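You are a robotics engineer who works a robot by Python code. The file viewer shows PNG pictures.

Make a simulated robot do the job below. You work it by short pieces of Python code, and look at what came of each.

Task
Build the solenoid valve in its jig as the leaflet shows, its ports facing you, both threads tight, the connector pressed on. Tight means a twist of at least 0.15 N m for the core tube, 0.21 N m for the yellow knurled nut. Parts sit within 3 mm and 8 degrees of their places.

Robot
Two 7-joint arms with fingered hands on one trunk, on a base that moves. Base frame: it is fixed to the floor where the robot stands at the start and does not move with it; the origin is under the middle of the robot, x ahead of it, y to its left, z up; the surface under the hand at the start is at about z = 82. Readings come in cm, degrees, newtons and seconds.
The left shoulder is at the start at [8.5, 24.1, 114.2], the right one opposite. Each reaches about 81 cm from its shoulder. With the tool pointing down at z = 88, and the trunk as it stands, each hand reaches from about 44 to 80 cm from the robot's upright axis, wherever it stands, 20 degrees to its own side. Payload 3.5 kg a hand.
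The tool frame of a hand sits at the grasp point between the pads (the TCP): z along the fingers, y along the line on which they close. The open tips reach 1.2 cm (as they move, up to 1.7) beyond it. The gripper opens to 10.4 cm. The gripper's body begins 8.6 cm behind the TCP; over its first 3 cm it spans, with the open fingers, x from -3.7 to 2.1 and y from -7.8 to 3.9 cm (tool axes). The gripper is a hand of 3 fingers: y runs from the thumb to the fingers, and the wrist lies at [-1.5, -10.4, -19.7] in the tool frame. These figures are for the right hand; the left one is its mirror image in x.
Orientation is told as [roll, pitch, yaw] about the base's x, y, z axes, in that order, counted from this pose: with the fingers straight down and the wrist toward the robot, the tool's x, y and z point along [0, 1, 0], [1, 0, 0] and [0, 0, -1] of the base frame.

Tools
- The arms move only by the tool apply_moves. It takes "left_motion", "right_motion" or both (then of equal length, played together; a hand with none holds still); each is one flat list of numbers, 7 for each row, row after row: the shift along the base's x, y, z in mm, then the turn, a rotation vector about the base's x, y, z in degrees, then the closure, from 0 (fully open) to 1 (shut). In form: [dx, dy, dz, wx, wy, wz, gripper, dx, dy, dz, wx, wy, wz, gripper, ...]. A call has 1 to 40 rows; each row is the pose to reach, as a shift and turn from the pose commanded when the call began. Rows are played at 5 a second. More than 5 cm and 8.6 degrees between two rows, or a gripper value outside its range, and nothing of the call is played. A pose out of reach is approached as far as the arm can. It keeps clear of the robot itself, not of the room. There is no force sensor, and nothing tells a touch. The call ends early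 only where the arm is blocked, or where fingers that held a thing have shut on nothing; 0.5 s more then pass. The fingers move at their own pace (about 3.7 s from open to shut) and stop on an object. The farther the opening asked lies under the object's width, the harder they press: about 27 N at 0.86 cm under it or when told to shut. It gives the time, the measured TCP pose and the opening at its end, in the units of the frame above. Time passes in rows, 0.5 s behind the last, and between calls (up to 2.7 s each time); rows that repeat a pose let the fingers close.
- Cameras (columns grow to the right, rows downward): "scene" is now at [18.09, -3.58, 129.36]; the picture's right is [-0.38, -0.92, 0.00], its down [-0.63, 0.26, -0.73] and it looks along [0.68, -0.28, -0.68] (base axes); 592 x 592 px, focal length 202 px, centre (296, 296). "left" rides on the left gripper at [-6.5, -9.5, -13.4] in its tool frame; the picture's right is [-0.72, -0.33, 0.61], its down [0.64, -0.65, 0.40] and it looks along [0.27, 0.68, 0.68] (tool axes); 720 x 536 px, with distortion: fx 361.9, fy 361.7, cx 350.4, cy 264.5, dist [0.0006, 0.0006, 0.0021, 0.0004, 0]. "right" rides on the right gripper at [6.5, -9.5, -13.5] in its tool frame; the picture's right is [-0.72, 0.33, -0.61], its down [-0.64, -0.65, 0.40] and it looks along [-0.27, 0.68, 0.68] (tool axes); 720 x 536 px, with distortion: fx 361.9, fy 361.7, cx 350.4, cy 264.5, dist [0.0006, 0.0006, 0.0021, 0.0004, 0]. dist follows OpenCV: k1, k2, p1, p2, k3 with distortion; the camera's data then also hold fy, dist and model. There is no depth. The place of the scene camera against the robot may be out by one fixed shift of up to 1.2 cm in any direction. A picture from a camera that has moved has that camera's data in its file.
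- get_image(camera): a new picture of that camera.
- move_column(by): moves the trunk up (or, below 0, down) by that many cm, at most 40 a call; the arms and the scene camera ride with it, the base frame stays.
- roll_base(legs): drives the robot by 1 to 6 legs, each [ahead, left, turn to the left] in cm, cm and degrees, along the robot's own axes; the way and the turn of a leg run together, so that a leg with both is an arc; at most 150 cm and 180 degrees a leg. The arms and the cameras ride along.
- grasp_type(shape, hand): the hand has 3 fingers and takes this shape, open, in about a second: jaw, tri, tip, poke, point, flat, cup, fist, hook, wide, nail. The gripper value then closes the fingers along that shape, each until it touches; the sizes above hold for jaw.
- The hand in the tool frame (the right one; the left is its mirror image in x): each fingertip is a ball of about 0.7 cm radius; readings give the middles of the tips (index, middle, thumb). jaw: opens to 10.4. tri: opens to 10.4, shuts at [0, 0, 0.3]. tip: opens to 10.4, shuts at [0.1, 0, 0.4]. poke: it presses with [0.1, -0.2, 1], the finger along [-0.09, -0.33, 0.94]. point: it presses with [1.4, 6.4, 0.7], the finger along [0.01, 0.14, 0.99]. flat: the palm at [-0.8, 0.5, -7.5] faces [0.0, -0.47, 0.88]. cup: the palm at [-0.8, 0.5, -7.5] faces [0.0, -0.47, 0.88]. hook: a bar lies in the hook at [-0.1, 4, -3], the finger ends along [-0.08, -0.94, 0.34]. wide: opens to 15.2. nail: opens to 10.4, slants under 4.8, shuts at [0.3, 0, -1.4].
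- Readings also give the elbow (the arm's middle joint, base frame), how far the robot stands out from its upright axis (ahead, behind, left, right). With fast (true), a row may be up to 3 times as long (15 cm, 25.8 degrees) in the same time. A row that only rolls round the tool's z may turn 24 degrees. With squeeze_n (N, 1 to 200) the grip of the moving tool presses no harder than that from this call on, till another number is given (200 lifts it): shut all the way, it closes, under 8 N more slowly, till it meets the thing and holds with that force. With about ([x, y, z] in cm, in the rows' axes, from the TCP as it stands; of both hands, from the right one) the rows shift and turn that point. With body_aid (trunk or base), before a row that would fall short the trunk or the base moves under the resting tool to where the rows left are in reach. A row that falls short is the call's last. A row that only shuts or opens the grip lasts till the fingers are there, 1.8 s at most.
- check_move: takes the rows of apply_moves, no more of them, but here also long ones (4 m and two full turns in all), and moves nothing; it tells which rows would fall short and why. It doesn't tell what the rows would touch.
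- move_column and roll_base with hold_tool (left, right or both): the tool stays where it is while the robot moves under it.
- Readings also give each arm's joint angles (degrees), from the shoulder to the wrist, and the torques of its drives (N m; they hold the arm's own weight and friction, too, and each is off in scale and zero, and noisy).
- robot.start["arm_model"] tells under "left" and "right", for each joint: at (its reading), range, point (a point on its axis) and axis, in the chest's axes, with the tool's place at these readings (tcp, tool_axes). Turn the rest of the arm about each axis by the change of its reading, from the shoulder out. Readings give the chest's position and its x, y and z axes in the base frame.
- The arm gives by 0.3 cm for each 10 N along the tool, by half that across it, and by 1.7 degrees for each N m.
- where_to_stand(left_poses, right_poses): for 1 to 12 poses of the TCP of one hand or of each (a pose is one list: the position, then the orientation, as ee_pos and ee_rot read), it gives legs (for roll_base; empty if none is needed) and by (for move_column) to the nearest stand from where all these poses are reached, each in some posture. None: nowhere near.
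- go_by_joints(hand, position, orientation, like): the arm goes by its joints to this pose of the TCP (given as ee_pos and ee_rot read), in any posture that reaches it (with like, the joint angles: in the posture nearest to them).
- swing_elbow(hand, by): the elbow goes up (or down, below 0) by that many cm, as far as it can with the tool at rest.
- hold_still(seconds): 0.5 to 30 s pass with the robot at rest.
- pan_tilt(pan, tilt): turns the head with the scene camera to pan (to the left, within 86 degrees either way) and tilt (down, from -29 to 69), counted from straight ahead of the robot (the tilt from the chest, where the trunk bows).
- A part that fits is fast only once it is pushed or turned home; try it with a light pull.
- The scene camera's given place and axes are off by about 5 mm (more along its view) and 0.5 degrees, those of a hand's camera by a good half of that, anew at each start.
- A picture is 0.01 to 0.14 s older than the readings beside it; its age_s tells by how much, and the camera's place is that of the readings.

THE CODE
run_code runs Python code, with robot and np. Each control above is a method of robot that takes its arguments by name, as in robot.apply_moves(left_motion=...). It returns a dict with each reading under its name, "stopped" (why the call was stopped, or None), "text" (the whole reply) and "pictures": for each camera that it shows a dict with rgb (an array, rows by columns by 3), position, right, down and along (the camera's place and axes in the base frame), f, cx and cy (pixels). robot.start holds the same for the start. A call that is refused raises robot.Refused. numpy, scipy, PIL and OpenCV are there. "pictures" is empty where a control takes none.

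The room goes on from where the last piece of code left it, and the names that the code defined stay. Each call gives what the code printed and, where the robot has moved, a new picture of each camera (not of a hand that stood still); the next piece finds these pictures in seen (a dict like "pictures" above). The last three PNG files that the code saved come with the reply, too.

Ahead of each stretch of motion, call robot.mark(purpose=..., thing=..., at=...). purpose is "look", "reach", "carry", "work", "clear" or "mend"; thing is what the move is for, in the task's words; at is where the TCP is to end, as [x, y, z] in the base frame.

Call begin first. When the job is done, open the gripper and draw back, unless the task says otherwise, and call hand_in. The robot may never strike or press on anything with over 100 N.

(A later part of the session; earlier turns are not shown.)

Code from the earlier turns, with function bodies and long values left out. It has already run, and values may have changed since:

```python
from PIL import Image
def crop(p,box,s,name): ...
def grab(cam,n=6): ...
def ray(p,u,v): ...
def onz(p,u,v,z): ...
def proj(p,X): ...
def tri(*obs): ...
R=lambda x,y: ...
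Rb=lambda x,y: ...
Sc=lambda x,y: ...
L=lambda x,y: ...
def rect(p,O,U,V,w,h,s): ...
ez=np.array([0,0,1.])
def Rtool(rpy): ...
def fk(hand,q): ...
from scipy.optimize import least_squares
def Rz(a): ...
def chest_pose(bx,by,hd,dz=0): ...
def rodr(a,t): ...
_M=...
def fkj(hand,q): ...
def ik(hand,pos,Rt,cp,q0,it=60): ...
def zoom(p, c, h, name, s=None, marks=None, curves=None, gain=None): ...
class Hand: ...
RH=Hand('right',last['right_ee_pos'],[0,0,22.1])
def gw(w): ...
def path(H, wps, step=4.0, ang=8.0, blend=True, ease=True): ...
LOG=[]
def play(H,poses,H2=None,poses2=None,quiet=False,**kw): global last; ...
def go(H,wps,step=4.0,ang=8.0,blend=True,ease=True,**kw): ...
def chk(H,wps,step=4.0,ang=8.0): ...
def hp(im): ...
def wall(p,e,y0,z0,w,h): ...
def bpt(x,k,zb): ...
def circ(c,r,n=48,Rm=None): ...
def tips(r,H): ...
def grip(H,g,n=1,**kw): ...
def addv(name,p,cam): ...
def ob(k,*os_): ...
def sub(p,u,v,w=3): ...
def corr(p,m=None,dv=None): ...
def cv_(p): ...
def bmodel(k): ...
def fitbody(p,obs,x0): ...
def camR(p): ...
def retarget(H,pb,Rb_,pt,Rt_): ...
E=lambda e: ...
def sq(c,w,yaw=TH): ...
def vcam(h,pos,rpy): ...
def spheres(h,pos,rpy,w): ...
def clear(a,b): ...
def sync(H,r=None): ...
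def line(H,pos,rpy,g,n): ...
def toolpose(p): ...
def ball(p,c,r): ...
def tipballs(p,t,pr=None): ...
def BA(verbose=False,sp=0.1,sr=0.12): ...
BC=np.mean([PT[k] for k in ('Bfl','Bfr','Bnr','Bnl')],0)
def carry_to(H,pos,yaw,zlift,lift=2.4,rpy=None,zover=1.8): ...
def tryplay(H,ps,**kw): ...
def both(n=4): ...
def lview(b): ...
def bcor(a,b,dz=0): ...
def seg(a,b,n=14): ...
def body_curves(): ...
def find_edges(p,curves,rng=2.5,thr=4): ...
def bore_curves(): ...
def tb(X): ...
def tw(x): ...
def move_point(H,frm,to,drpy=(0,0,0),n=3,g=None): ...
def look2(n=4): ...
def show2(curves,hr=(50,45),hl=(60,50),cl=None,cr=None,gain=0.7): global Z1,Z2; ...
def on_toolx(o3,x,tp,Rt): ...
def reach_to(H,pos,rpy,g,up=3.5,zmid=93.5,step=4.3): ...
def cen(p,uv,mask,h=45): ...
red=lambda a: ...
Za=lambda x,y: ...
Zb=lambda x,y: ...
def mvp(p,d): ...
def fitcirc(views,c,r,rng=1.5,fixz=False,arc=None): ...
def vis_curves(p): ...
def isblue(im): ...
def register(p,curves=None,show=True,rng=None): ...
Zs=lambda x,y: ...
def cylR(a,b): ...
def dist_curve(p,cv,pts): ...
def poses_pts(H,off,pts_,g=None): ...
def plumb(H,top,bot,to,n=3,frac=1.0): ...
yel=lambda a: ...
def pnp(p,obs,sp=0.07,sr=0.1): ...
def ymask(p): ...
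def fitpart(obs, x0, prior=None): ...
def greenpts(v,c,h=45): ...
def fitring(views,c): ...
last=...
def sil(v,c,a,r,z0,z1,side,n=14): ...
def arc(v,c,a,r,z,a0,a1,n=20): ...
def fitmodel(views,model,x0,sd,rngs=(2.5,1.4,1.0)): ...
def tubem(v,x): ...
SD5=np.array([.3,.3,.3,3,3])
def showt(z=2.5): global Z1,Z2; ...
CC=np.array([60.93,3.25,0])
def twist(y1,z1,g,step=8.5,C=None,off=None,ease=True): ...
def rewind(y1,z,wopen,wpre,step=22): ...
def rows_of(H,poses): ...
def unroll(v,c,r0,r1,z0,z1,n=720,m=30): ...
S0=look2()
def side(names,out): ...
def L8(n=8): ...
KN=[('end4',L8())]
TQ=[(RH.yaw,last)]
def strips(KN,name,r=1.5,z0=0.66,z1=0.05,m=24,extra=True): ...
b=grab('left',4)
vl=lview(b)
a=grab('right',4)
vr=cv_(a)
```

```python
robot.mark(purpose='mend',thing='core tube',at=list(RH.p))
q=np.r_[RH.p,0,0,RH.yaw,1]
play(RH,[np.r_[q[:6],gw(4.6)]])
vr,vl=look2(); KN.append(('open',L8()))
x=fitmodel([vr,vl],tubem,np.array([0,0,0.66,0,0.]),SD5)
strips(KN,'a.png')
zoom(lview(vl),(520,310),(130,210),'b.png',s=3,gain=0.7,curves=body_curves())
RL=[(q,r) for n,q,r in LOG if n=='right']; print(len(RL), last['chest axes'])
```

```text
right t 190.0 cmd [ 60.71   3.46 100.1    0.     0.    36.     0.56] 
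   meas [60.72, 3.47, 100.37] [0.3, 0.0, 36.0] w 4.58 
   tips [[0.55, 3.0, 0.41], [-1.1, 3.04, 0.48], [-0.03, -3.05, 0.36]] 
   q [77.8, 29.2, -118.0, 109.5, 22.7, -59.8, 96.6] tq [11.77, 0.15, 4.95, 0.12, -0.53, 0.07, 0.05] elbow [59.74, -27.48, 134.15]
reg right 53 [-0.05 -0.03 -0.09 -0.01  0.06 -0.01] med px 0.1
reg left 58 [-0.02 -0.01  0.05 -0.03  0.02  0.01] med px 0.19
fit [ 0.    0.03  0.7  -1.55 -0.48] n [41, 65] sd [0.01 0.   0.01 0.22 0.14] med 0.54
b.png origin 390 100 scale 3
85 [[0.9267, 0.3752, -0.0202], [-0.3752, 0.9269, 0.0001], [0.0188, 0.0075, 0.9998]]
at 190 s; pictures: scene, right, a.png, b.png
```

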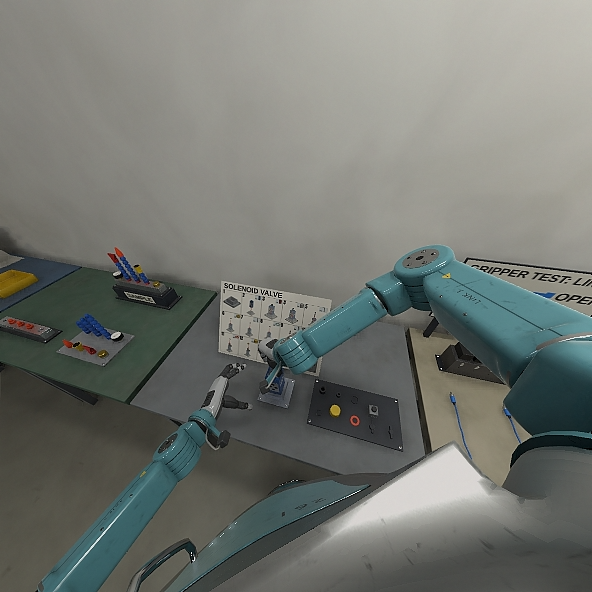

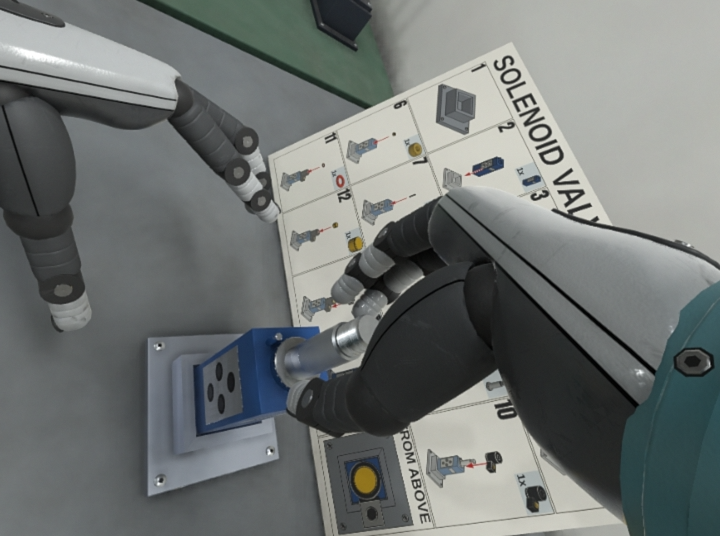

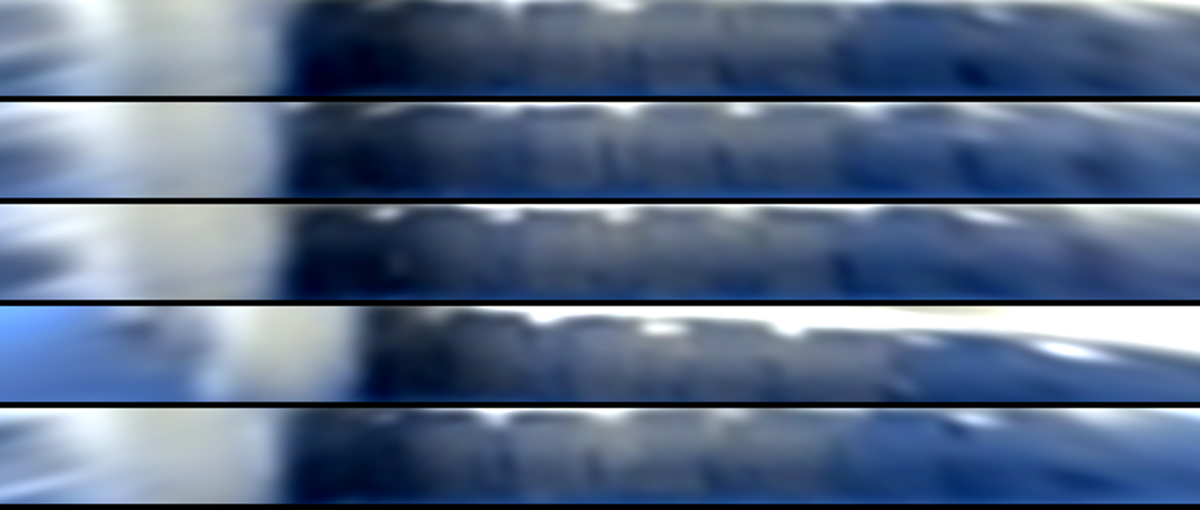

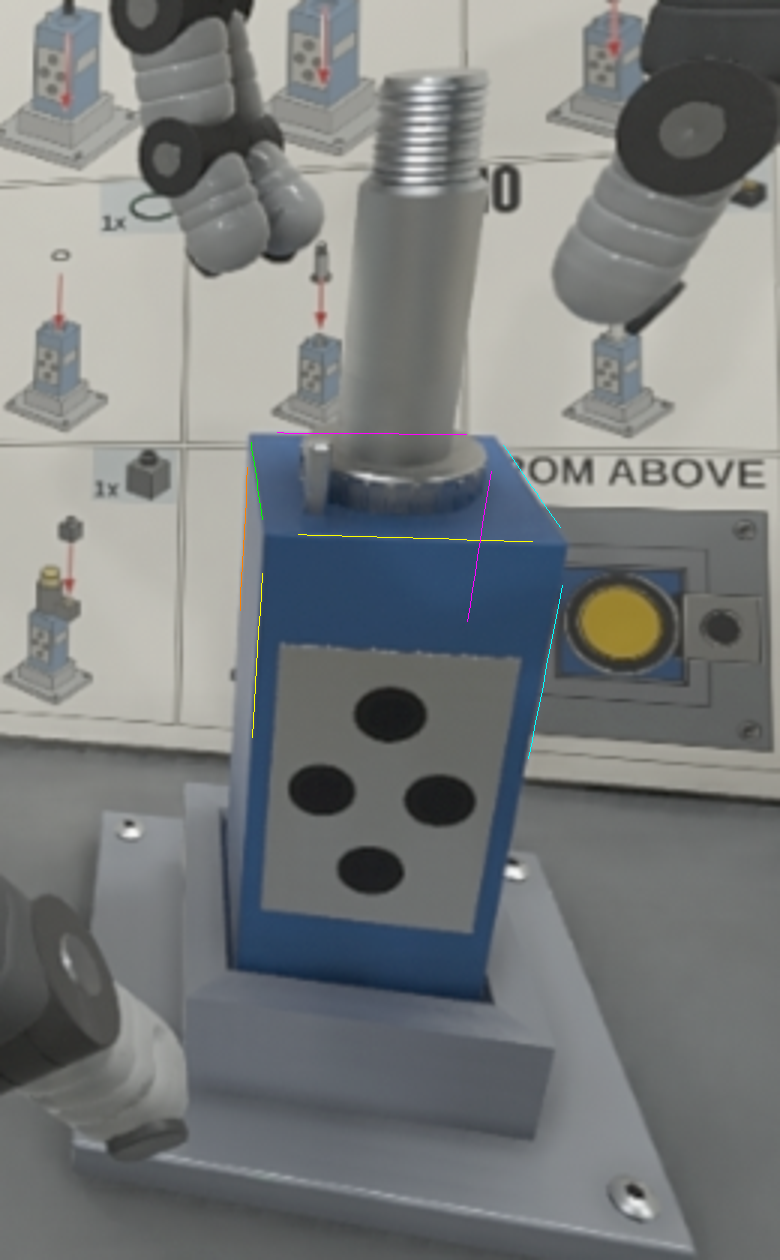

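```python
def frames(q):
    ax,pt,at,rg,tcp,ta=_M['right']; Rm=np.eye(3); t=np.zeros(3); P=[];Ax=[];Rs=[]
    for i in range(7):
        P.append(Rm@pt[i]+t); Ax.append(Rm@ax[i])
        Ri=rodr(ax[i],np.radians(q[i]-at[i])); t=t+Rm@(pt[i]-Ri@pt[i]); Rm=Rm@Ri; Rs.append(Rm)
    return np.array(P)/100,np.array(Ax),Rs,(Rm@tcp+t)/100,Rm@ta
def regr(r):
    q=r['right_joint angles']; P,Ax,Rs,x,Rt=frames(q); up=np.array(r['chest axes'])[:,2]; Y=np.zeros((7,28))
    for l in range(7):
        for j in range(l+1):
            w=np.cross(up,Ax[j]); Y[j,4*l]=w@(P[l]-P[j]); Y[j,4*l+1:4*l+4]=w@Rs[l]*0.1
    J=np.vstack([Rt.T@np.cross(Ax,x+Rt@np.array([-.003,0,.003])-P).T,Rt.T@Ax.T])
    return Y*9.81,J
YJ=[regr(r) for q,r in RL]; TQs=np.array([r['right_joint torques'] for q,r in RL])
sig=np.array([.4,.4,.3,.3,.12,.12,.05])
def gres(p): return np.array([(Y@p[:28])*(1+p[28:35])+p[35:42] for Y,J in YJ])
s=least_squares(lambda p:np.r_[((gres(p)-TQs)/sig).ravel(),p[:28]/3,p[28:35]/.05],np.zeros(42),loss='cauchy'); GP=s.x
E=TQs-gres(GP); print('mad',(1.48*np.median(np.abs(E),0)).round(3))
sig=1.48*np.median(np.abs(E),0)
def wrench(r,tq=None):
    Y,J=regr(r); e=(np.array(r['right_joint torques'] if tq is None else tq)-GP[35:42])/(1+GP[28:35])-Y@GP[:28]
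    A=J.T/sig[:,None]; pri=np.diag(1/np.array([5,5,10,.08,.08,1.])); C=np.linalg.inv(A.T@A+pri@pri); return C@A.T@(e/sig),np.sqrt(np.diag(C))
for i in range(len(RL)-24,len(RL)):
    w,sd=wrench(RL[i][1]); print(RL[i][1]['time'],int(RL[i][0][5]),E[i].round(2),'W',w.round(2),sd[5].round(2))
```

```text
mad [0.48 0.42 0.22 0.29 0.09 0.1  0.05]
120.3 60 [-0.37  0.35 -0.06 -0.02 -0.07  0.07 -0.04] W [-0.14  0.24  0.47 -0.02  0.01 -0.05] 0.07
121.2 60 [-0.52 -0.29 -0.19 -0.05 -0.09 -0.01  0.03] W [ 0.21  0.86  1.36 -0.01 -0.03  0.04] 0.07
121.8 60 [-0.17 -0.22 -0.05 -0.2   0.01  0.02 -0.05] W [ 0.01  0.54  0.8   0.01  0.01 -0.06] 0.07
123.3 60 [ 0.16 -0.06  0.04  0.17  0.    0.    0.02] W [ 0.11 -0.27 -0.55  0.   -0.01  0.02] 0.07
124.4 60 [ 0.5  -0.5  -0.04 -0.32  0.08 -0.01 -0.05] W [ 0.01  0.49  0.5   0.04  0.01 -0.06] 0.07
128.1 120 [ 0.48  0.53 -0.32  0.12 -0.13  0.05  0.05] W [ 0.31 -0.5   0.08  0.03 -0.    0.04] 0.06
129.1 120 [-0.   -0.21 -0.02  0.15 -0.03 -0.01 -0.01] W [-0.05  0.25  0.22  0.01  0.01 -0.02] 0.06
130.7 120 [ 0.41 -0.57  0.35 -0.28  0.03  0.01 -0.09] W [-0.72  0.12 -0.14 -0.02  0.02 -0.09] 0.06
131.8 120 [ 0.58 -0.07  0.61 -0.09  0.17 -0.18 -0.02] W [-0.05 -0.25 -2.56 -0.02  0.02 -0.05] 0.07
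135.1 215 [ 1.2   0.88  0.06 -0.02 -0.02 -0.14  0.03] W [ 0.79 -0.36 -1.78 -0.   -0.04  0.03] 0.07
136.4 215 [ 0.53 -0.   -0.    0.04 -0.02 -0.08  0.04] W [ 0.18 -0.1  -0.86  0.    0.02  0.02] 0.07
137.3 215 [-2.42  0.4  -0.11  0.32 -0.02  0.33 -0.02] W [-0.49  0.73  4.04  0.   -0.01  0.03] 0.06
141.7 60 [-0.31 -1.15  0.28  0.66  0.07  0.31  0.11] W [ 1.48  0.92 -0.34 -0.   -0.02  0.07] 0.07
144.5 -70 [-0.76 -0.7   0.18 -0.22 -0.1   0.8   0.08] W [ 1.78 -2.05  3.13 -0.   -0.01  0.09] 0.07
151.2 220 [-0.02  0.02 -0.3   0.06  0.01  0.46  0.07] W [ 0.61  1.56 -1.11 -0.    0.02  0.01] 0.06
157.0 -60 [-1.44 -0.6  -0.67  0.48  0.3   0.33 -0.09] W [-0.95 -0.83  2.83 -0.03  0.04 -0.08] 0.07
163.3 225 [-0.1  -0.75  0.19 -0.02  0.18 -0.08 -0.02] W [-0.89 -0.19 -0.05 -0.    0.01  0.02] 0.06
169.5 -62 [-1.32 -2.05  0.54  0.97  0.83  0.07 -0.1 ] W [-3.38 -2.69 -1.3  -0.01 -0.01  0.06] 0.07
175.5 225 [ 0.47 -0.43  0.05 -0.48 -0.24 -0.21  0.  ] W [ 0.35 -1.48 -0.05 -0.    0.03 -0.03] 0.06
181.8 -62 [-1.79 -0.14 -0.05  0.67  0.88 -0.31 -0.03] W [-3.91 -0.35 -0.36  0.01 -0.01  0.16] 0.07
186.2 60 [-0.39  0.31  0.34 -0.01 -0.13 -0.06  0.01] W [-0.1   0.52 -0.08 -0.02 -0.01  0.02] 0.07
187.3 48 [ 1.63 -0.06  1.72 -0.79 -0.52 -0.22  0.15] W [-0.29  2.9  -2.13 -0.01 -0.02  0.17] 0.07
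188.5 36 [ 0.83  1.45 -0.36 -0.52  0.19 -0.84 -0.13] W [-3.72 -2.16 -3.13  0.02 -0.02  0.04] 0.07
190.0 36 [-0.24  0.3   0.06 -0.13  0.02  0.03  0.03] W [0.07 0.29 0.4  0.01 0.01 0.03] 0.07
at 190 s; pictures: none, as the robot has not moved
```

```python
GO=np.array([-0.05,0.05,0]); t=CC-Rtool([0,0,42])@GO; t[2]=96.65
robot.mark(purpose='reach',thing='core tube knurled flange',at=list(t))
ps=line(RH,t,42,gw(3.9),4)
tryplay(RH,ps)
vr,vl=look2(); tp,Rt=toolpose(vr); print('axis in tool',(tw([0,0,0.62])-tp)@Rt)
zoom(vl,tw([0,0,3.5]),(110,105),'b.png',s=5,gain=0.7)
zoom(vr,tw([0,0,1]),(90,70),'a.png',s=6,gain=0.7)
```

```text
right t 191.1 cmd [60.86  3.25 96.65  0.    0.   42.    0.62] 
   meas [60.81, 3.25, 96.79] [0.2, 0.0, 42.1] w 3.99 
   tips [[0.58, 2.66, 0.43], [-1.18, 2.72, 0.4], [-0.02, -2.71, 0.31]] 
   q [75.0, 28.5, -120.9, 103.6, 18.2, -51.1, 94.1] tq [11.75, 0.59, 4.73, 0.39, -0.54, 0.12, 0.01] elbow [59.44, -27.0, 132.68]
reg right 40 [-0.07  0.12 -0.1   0.06  0.06  0.02] med px 0.12
reg left 41 [-0.05  0.01 -0.01 -0.01  0.   -0.01] med px 0.1
axis in tool [-0.14  0.06  0.64]
b.png origin 416 91 scale 5
a.png origin 244 272 scale 6
at 191 s; pictures: scene, right, b.png, a.png
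```

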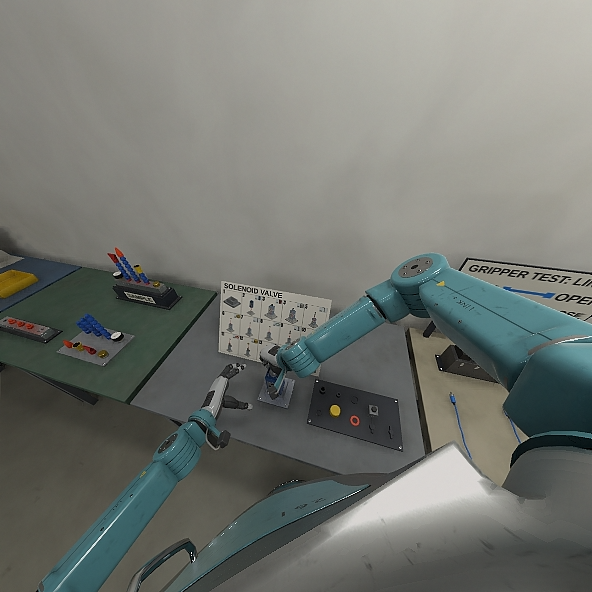

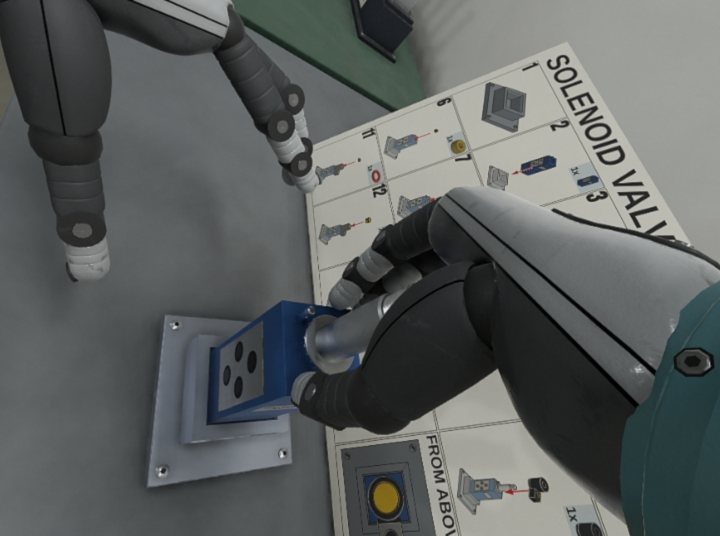

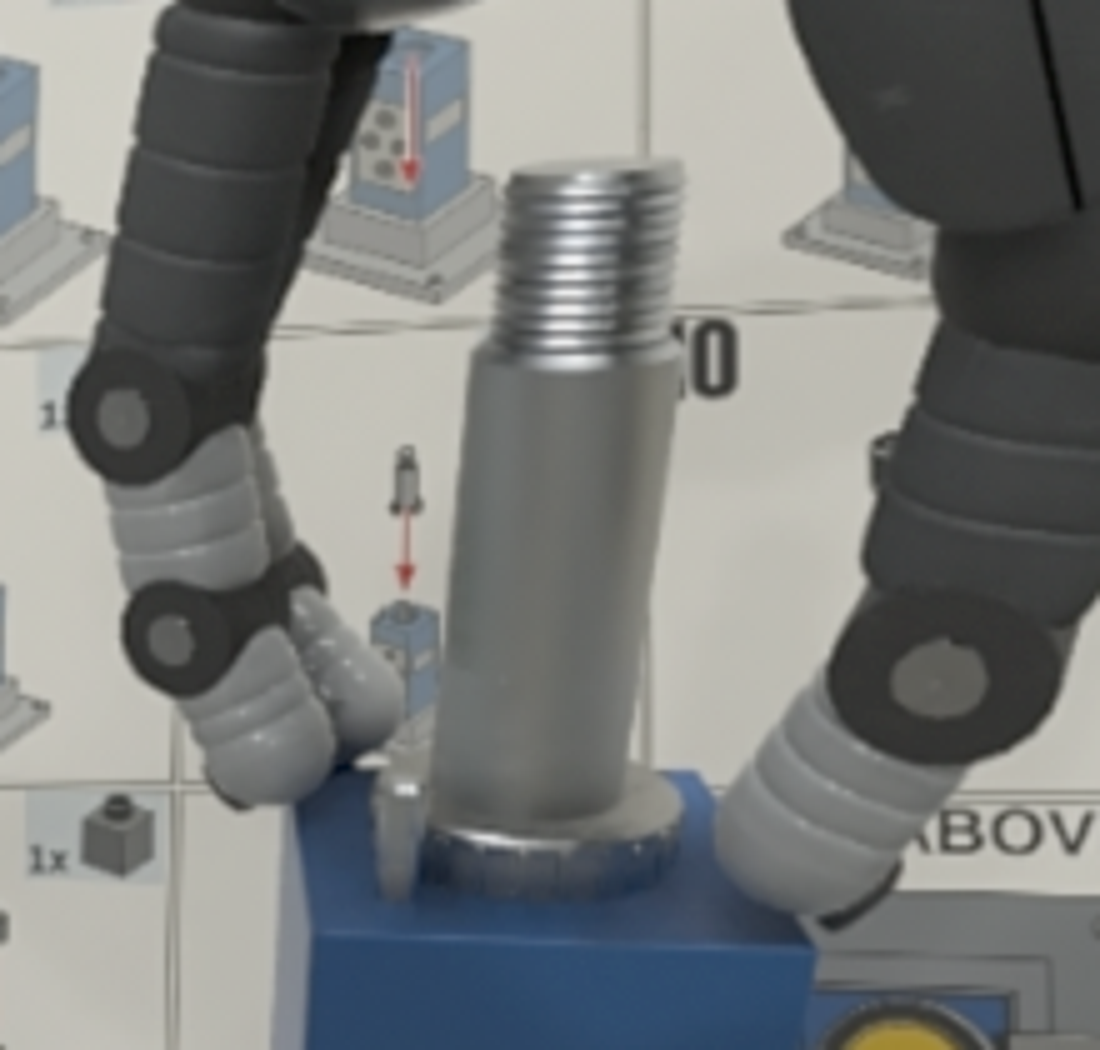

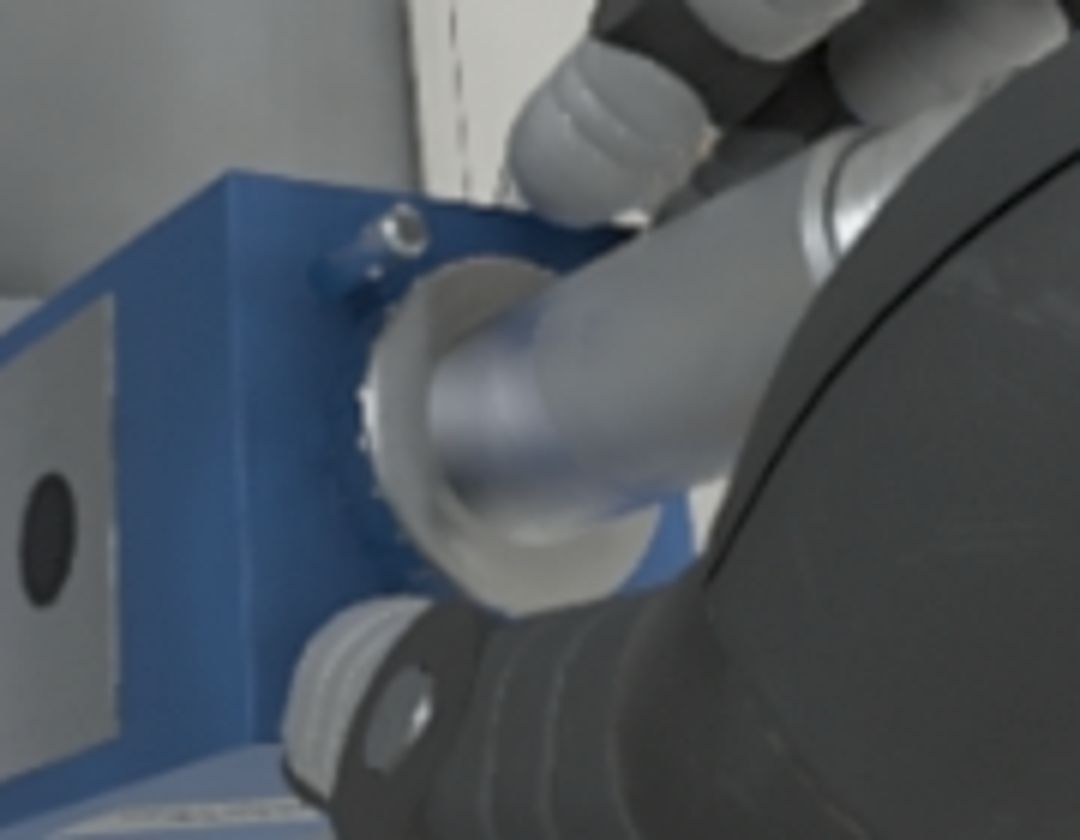

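```python
t=RH.p+Rt@np.array([-0.08,0,0]); t[2]=96.5
play(RH,line(RH,t,None,gw(3.4),1)+[np.r_[t,0,0,42,1.0]],squeeze_n=22)
print('W',wrench(last)[0]); KN=[KN[0],KN[-1]]; KN.append(('grip',L8()))
zoom(KN[-1][1],tw([0,0,1]),(80,45),'c.png',s=7,gain=0.7)
if last['right_gripper_width']>2.2:
    robot.mark(purpose='work',thing='core tube knurled flange',at=list(t))
    C2=RH.p+RH.R@GO
    play(RH,twist(30,96.5,1.0,step=4,C=C2,ease=False)); print('W',wrench(last)[0]); KN.append((30,L8()))
strips(KN,'a.png')
zoom(KN[-1][1],tw([0,0,1]),(80,45),'b.png',s=7,gain=0.7)
```

```text
right t 193.2 cmd [60.91  3.19 96.5   0.    0.   42.    1.  ] 
   meas [61.01, 3.34, 96.85] [0.2, 0.0, 42.0] w 2.33 
   tips [[0.61, 1.62, 0.2], [-1.16, 1.48, 0.35], [0.03, -2.05, 0.33]] 
   q [75.0, 28.7, -120.8, 103.6, 18.1, -51.0, 94.1] tq [8.98, -0.04, 2.52, 0.18, 0.23, 0.03, -0.07] elbow [59.46, -27.36, 132.39]
W [-0.04 -1.65  5.52  0.02 -0.02 -0.  ]
c.png origin 442 197 scale 7
right t 194.3 cmd [60.92  3.21 96.5   0.    0.   30.    1.  ] 
   meas [60.93, 3.29, 96.88] [0.0, -0.1, 30.1] w 2.38 
   tips [[0.61, 1.62, 0.2], [-1.07, 1.59, 0.33], [-0.19, -1.99, 0.24]] 
   q [71.6, 26.8, -116.9, 103.9, 19.0, -62.3, 101.1] tq [8.71, 0.36, 2.61, 0.35, 0.23, -0.24, 0.0] elbow [58.69, -26.86, 131.0]
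W [-1.01 -2.05  4.59 -0.02 -0.02  0.11]
b.png origin 442 197 scale 7
at 194 s; pictures: scene, right, c.png, a.png, b.png
```

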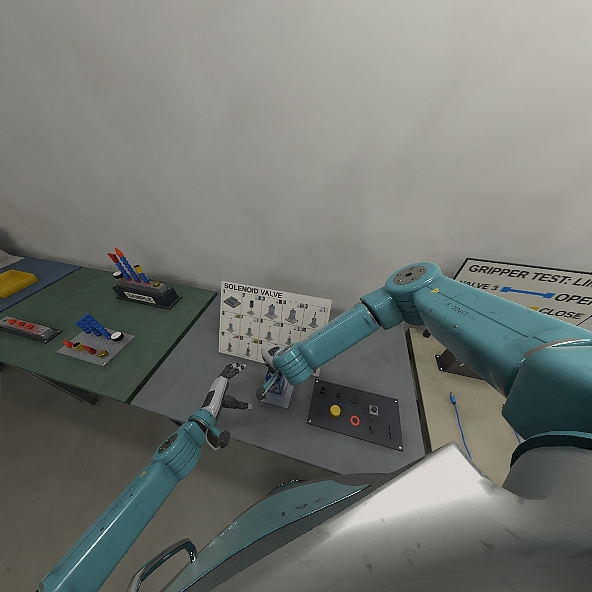

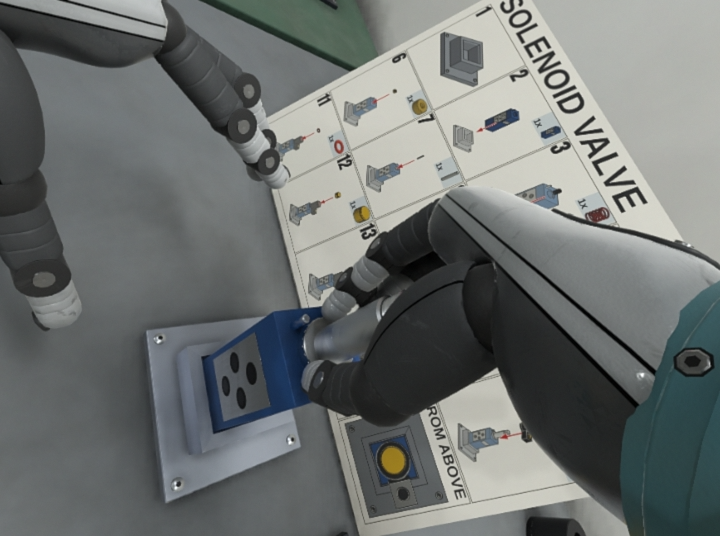

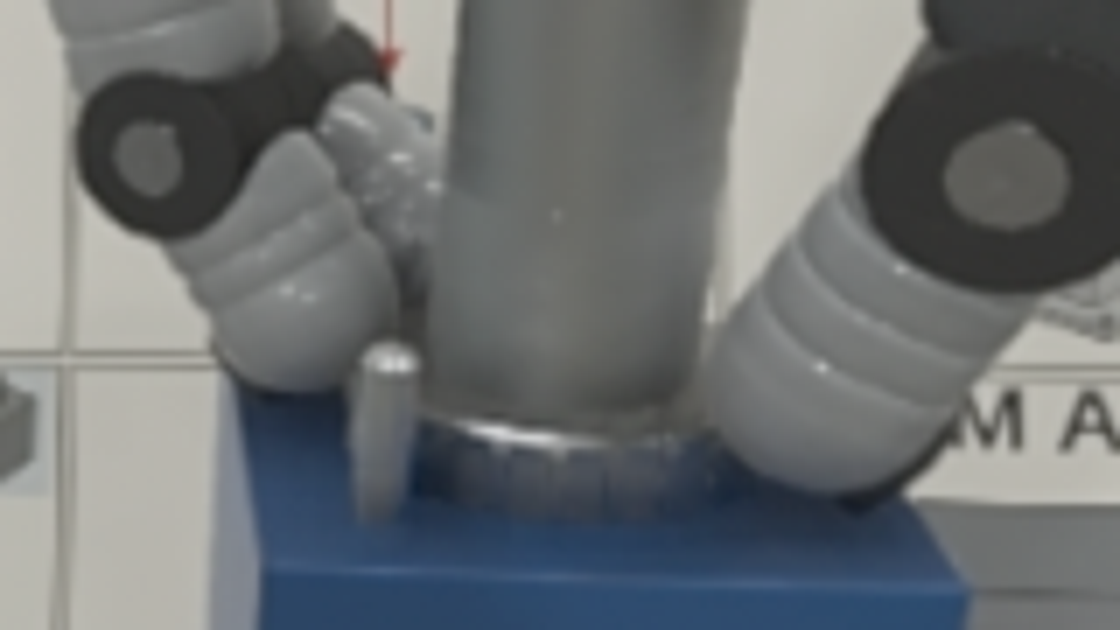

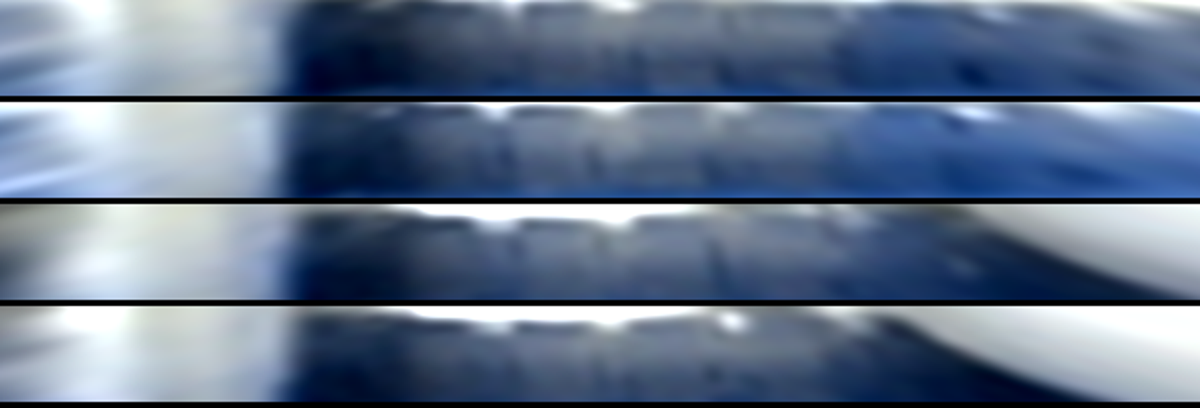

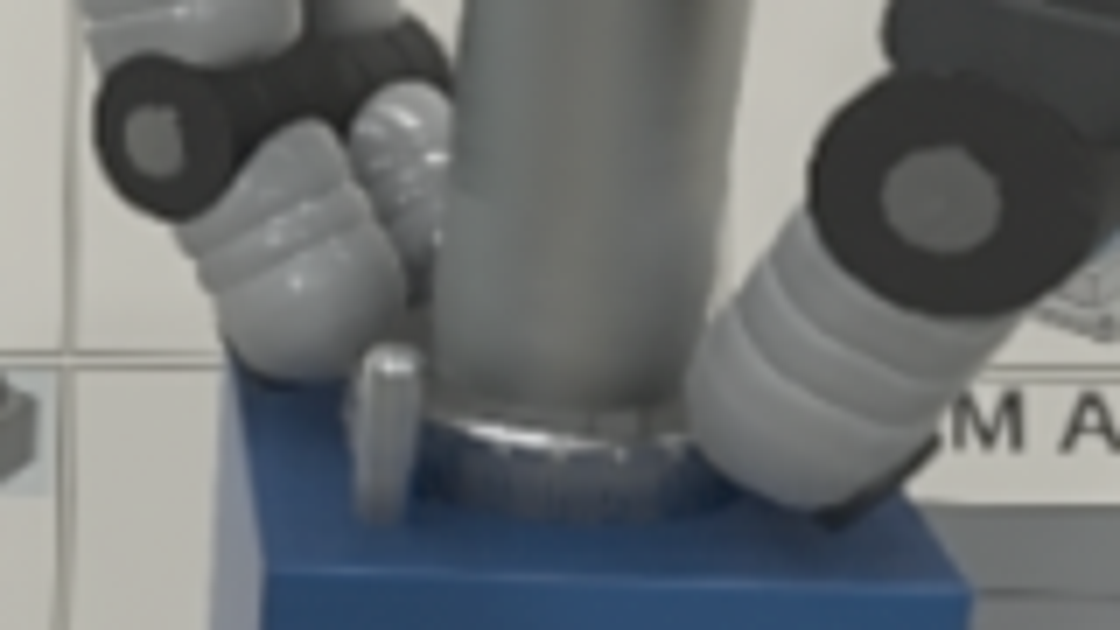

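```python
play(RH,twist(14,96.45,1.0,step=8,C=C2,ease=False)); print('W',wrench(last)[0]); KN.append((14,L8()))
strips(KN,'a.png')
zoom(KN[-1][1],tw([0,0,1]),(80,45),'b.png',s=7,gain=0.7)
```

```text
right t 195.2 cmd [60.92  3.23 96.45  0.    0.   14.    1.  ] 
   meas [61.08, 3.32, 96.8] [0.3, -0.5, 14.1] w 2.43 
   tips [[0.6, 1.65, 0.29], [-1.07, 1.59, 0.33], [0.16, -2.09, 0.14]] 
   q [68.1, 23.1, -112.8, 101.9, 21.4, -75.2, 111.4] tq [8.34, -0.51, 2.56, 0.43, 0.27, -0.05, 0.01] elbow [58.08, -24.77, 129.29]
W [-0.44 -1.49  6.11 -0.03 -0.02  0.1 ]
b.png origin 442 198 scale 7
at 195 s; pictures: scene, right, a.png, b.png
```

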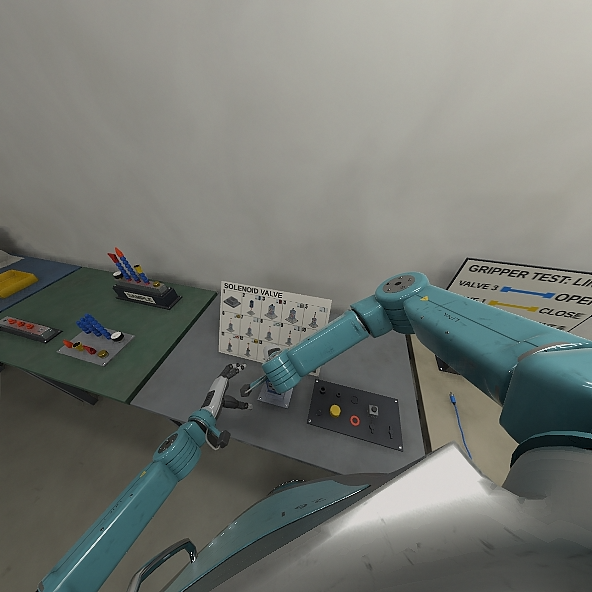

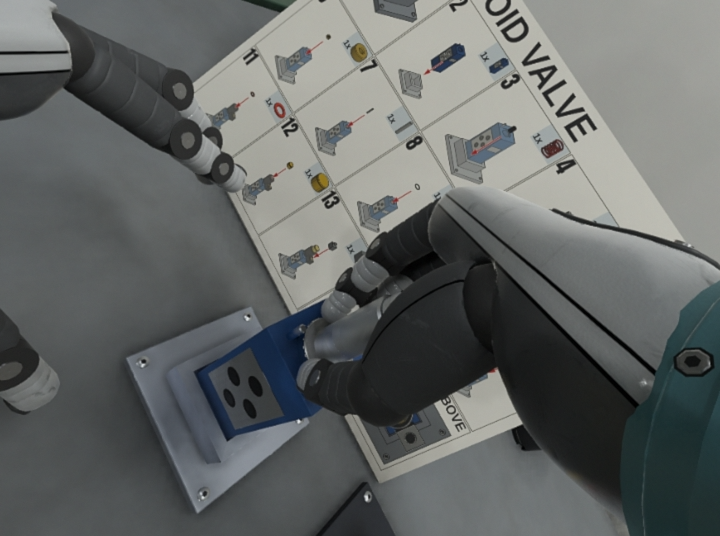

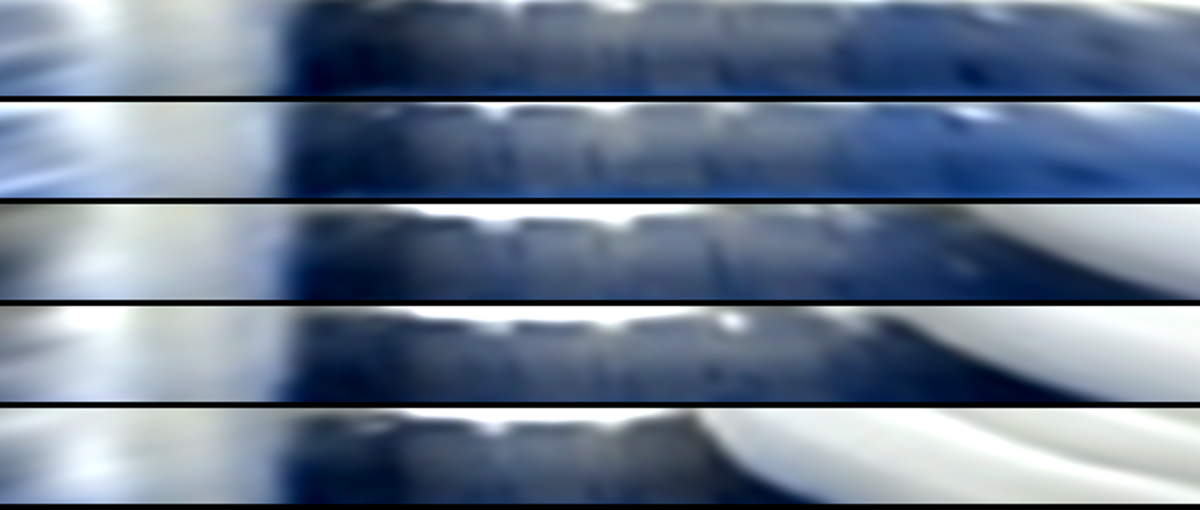

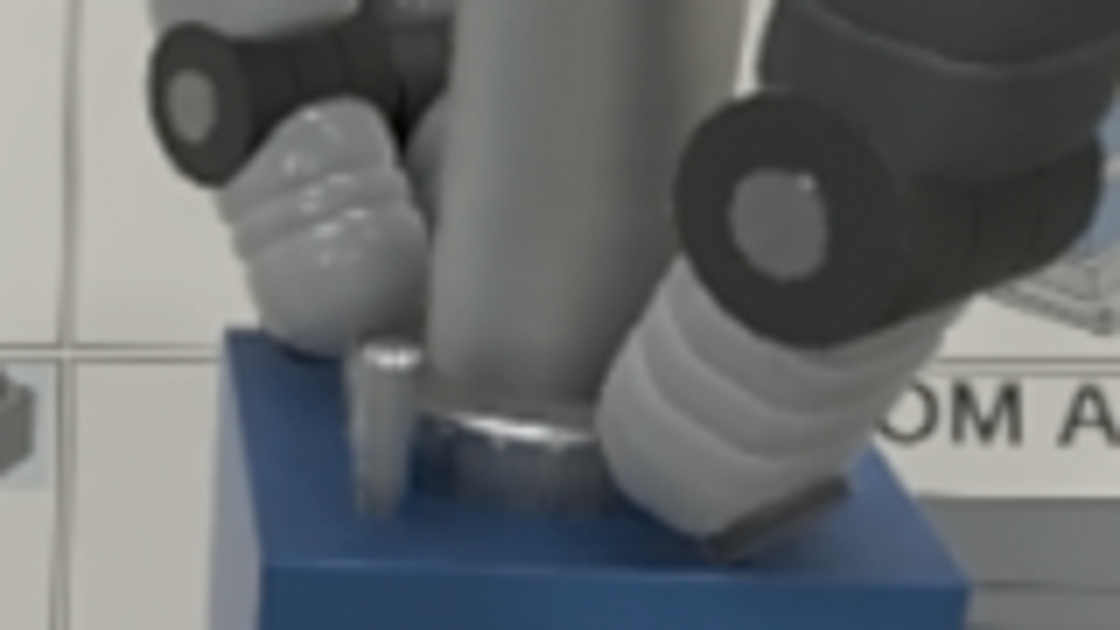

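```python
def avgW(n=5):
    global last
    T=[last['right_joint torques']]; F=[last['right_fingertips']]
    for i in range(n):
        last=robot.hold_still(seconds=0.5); T.append(last['right_joint torques']); F.append(last['right_fingertips'])
    T=np.array(T); print('each Tz',[round(float(wrench(last,t)[0][5]),2) for t in T],'sd',T.std(0,ddof=1).round(2))
    w=wrench(last,T.mean(0))[0]; print('W',w.round(2)); return w
r=robot.check_move(right_motion=[0,0,0,0,0,0,1.0]); print(r.keys())
w=avgW(5)
strips([('s0',S0[1])]+KN,'a.png')
```

```text
dict_keys(['stopped', 'text', 'every row is in reach', 'right fingertips at the last pose, as now bent (base frame)', 'pictures'])
each Tz [0.1, 0.09, 0.04, 0.03, 0.04, -0.01] sd [0.21 0.31 0.1  0.21 0.07 0.05 0.03]
W [-1.18 -2.15  4.95 -0.01 -0.01  0.05]
at 198 s; pictures: scene, a.png
```

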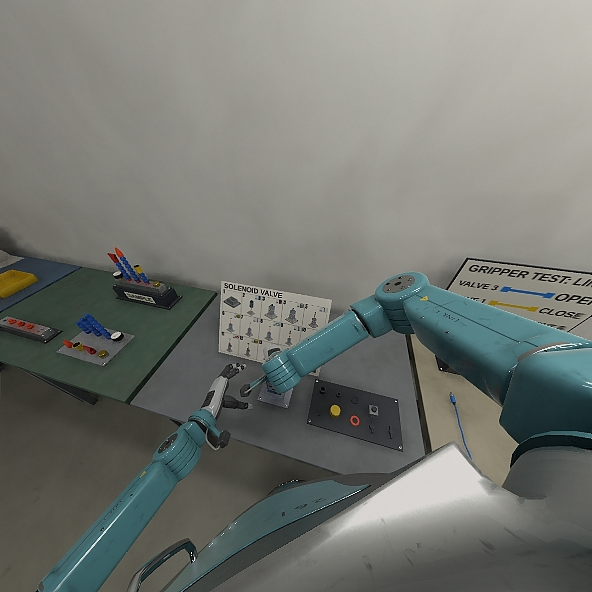

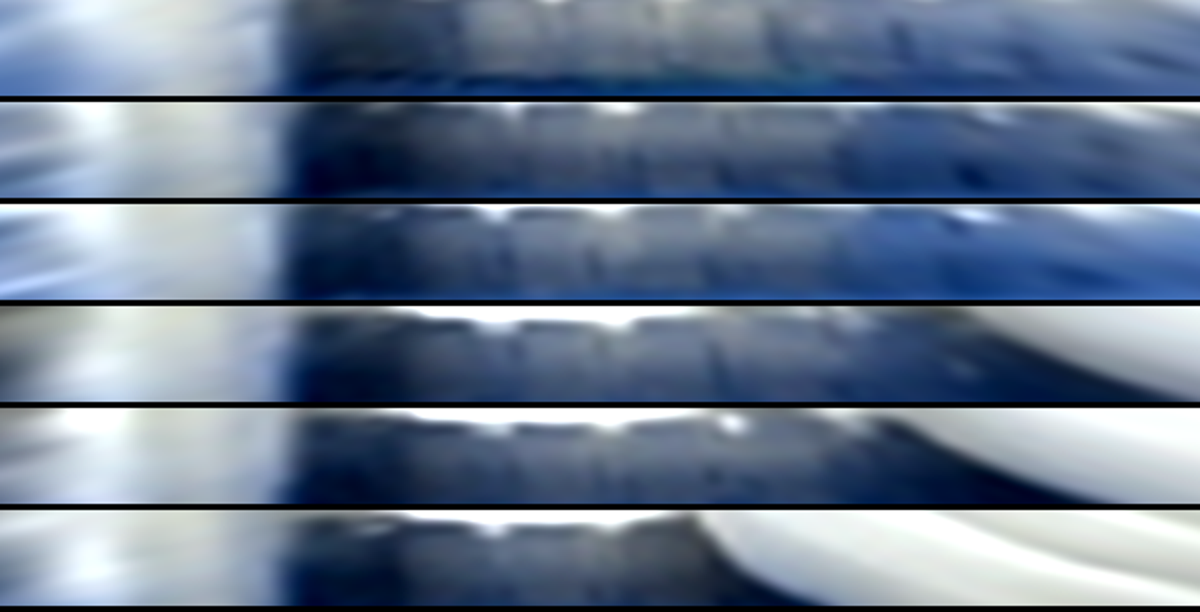

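```python
ps=line(RH,RH.p-ez*0.45,None,None,2)
tw_=twist(-8,96.0,1.0,step=7.5,C=C2,ease=False)
for q in tw_: q[2]=96.0
play(RH,ps+tw_); w=avgW(2); KN.append((-8,L8()))
strips(KN,'a.png')
zoom(KN[-1][1],tw([0,0,1]),(80,45),'b.png',s=7,gain=0.7)
```

```text
right t 199.1 cmd [60.94  3.25 96.    0.    0.   -8.    1.  ] 
   meas [61.09, 3.42, 96.63] [0.4, -0.5, -7.8] w 2.53 
   tips [[0.64, 1.68, 0.33], [-0.96, 1.58, 0.41], [-0.29, -2.03, 0.25]] 
   q [63.7, 17.1, -106.6, 95.4, 26.9, -89.2, 123.6] tq [5.33, -1.0, 1.4, 0.07, 1.11, 0.49, 0.05] elbow [56.65, -21.92, 127.56]
each Tz [0.22, 0.12, 0.12] sd [0.36 0.02 0.22 0.17 0.04 0.03 0.03]
W [-0.37 -2.23 12.89 -0.02 -0.    0.16]
b.png origin 441 199 scale 7
at 200 s; pictures: scene, right, a.png, b.png
```

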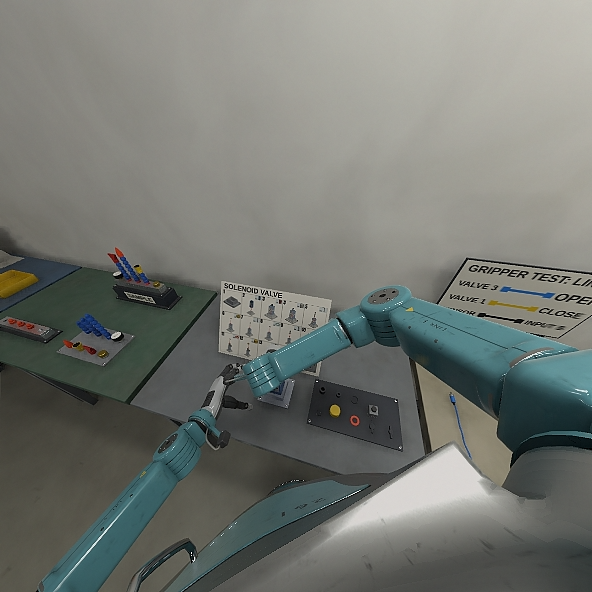

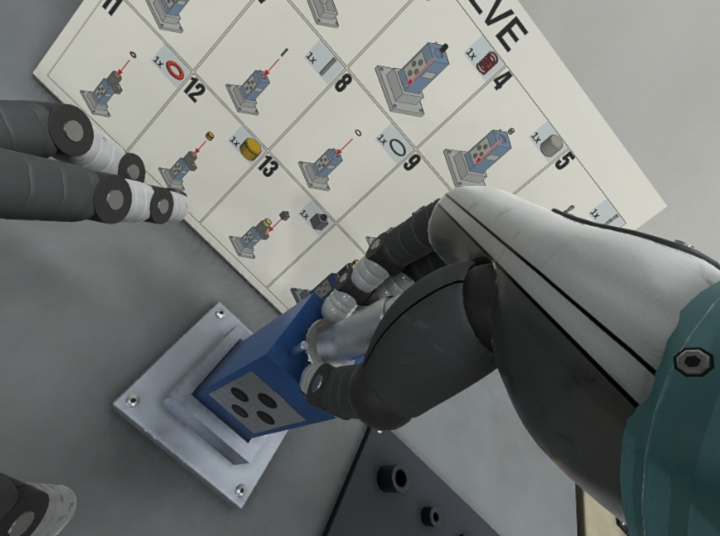

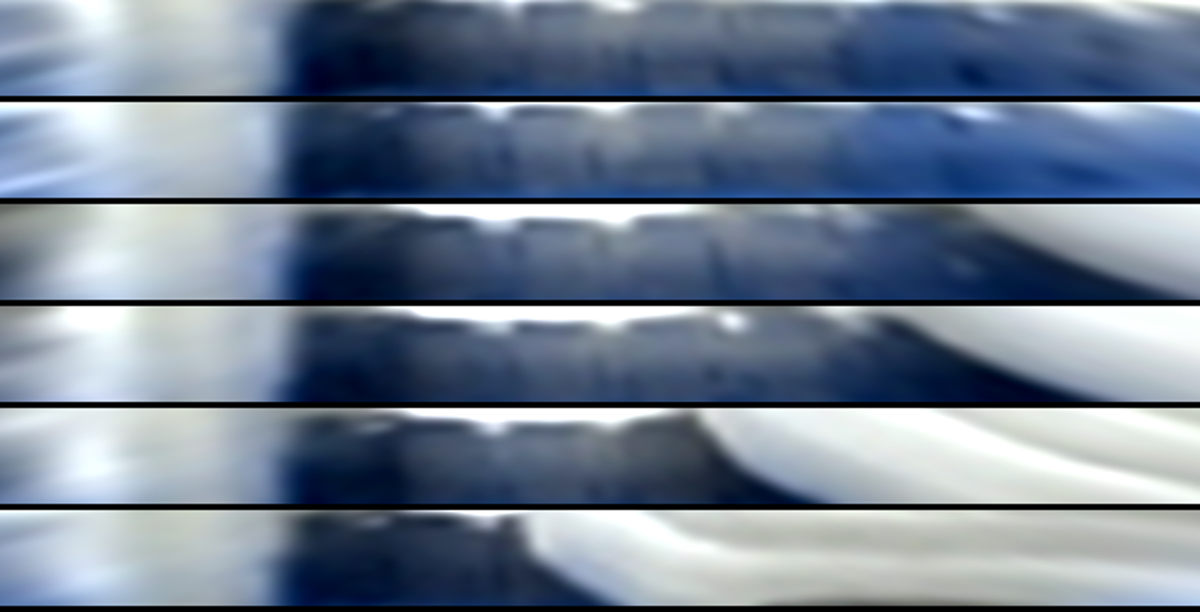

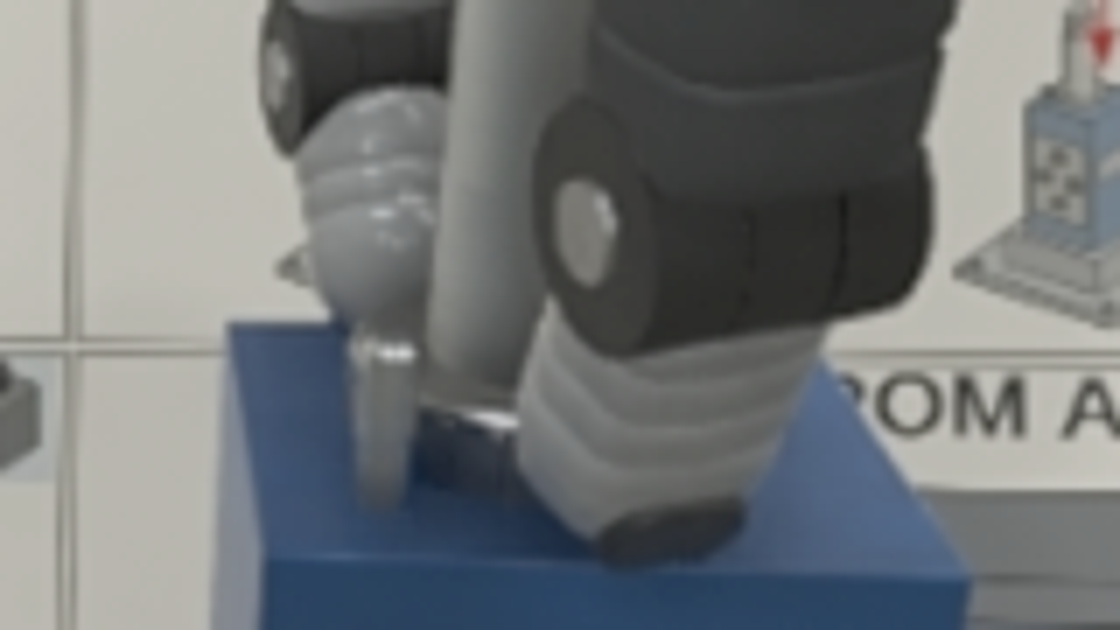

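```python
g=gw(3.7)
ps=[np.r_[RH.p+ez*0.55,0,0,RH.yaw,1.0],np.r_[RH.p+ez*0.7,0,0,RH.yaw,g],np.r_[RH.p+ez*0.7,0,0,RH.yaw,g]]
b=twist(46,96.7,g,step=18,C=C2,ease=False)
for q in b: q[2]=96.7
b[-1][2]=96.5; q=b[-1].copy(); q[2]=96.45; q[6]=gw(3.3); q2=q.copy(); q2[6]=1.0
play(RH,ps+b+[q,q2],squeeze_n=27); print('W',wrench(last)[0])
ps=line(RH,RH.p-ez*0.35,None,None,1)
b=twist(-4,96.1,1.0,step=13,C=C2,ease=False)
for q in b: q[2]=96.1
play(RH,ps+b); w=avgW(2); KN.append((-4,L8()))
strips(KN,'a.png')
zoom(KN[-1][1],tw([0,0,1]),(80,45),'b.png',s=7,gain=0.7)
```

```text
Traceback (most recent call last):
  File "code119", line 6, in <module>
    play(RH,ps+b+[q,q2],squeeze_n=27); print('W',wrench(last)[0])
    ~~~~^^^^^^^^^^^^^^^^^^^^^^^^^^^^^
  File "code9", line 42, in play
    r=robot.apply_moves(**a,**kw); last=r
Refused: row 6 steps farther than a row can; nothing moved
at 200 s; pictures: scene
```

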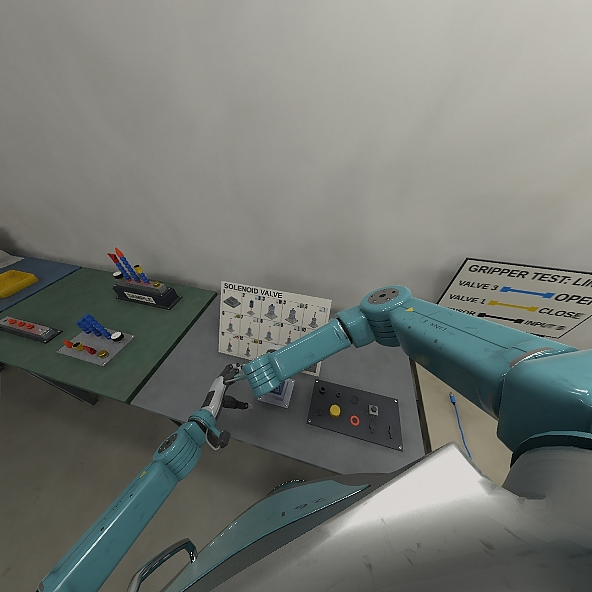

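```python
g=gw(3.7)
ps=[np.r_[RH.p+ez*0.55,0,0,RH.yaw,gw(2.8)],np.r_[RH.p+ez*0.55,0,0,RH.yaw,g]]
b=twist(46,96.6,g,step=18,C=C2,ease=False)
for q in b: q[2]=96.6
q=b[-1].copy(); q[2]=96.45; q[6]=gw(3.3); q2=q.copy(); q2[6]=1.0
play(RH,ps+b+[q,q2],squeeze_n=27); print('W',wrench(last)[0])
assert last['right_gripper_width']>2.1
ps=line(RH,RH.p-ez*0.35,None,None,1)
b=twist(-4,96.1,1.0,step=13,C=C2,ease=False)
for q in b: q[2]=96.1
play(RH,ps+b); w=avgW(2); KN.append((-4,L8()))
strips(KN,'a.png')
zoom(KN[-1][1],tw([0,0,1]),(80,45),'b.png',s=7,gain=0.7)
```

```text
right t 203.0 cmd [60.91  3.19 96.45  0.    0.   46.    1.  ] 
   meas [60.9, 3.14, 96.78] [0.1, -0.1, 46.2] w 2.67 
   tips [[0.61, 1.94, 0.48], [-1.12, 1.85, 0.36], [-0.03, -1.93, 0.22]] 
   q [74.9, 29.7, -120.8, 103.5, 17.7, -47.6, 90.2] tq [9.62, -0.02, 3.05, -0.69, -0.33, 0.0, -0.03] elbow [59.07, -27.95, 132.53]
W [ 0.1   2.3   7.78 -0.02 -0.01 -0.02]
right t 204.4 cmd [60.94  3.24 96.1   0.    0.   -4.    1.  ] 
   meas [60.81, 3.35, 96.71] [0.4, -0.1, -3.0] w 2.7 
   tips [[0.62, 1.81, 0.26], [-1.12, 1.85, 0.36], [-0.14, -1.86, 0.18]] 
   q [64.6, 18.4, -108.0, 97.3, 25.9, -86.5, 121.3] tq [7.86, 0.57, 2.52, -0.91, 0.29, -0.11, 0.03] elbow [56.94, -22.51, 127.66]
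each Tz [0.15, 0.15, 0.12] sd [0.1  0.29 0.36 0.43 0.1  0.12 0.05]
W [-1.35  0.78  9.2  -0.01  0.01  0.14]
b.png origin 441 198 scale 7
at 205 s; pictures: scene, right, a.png, b.png
```

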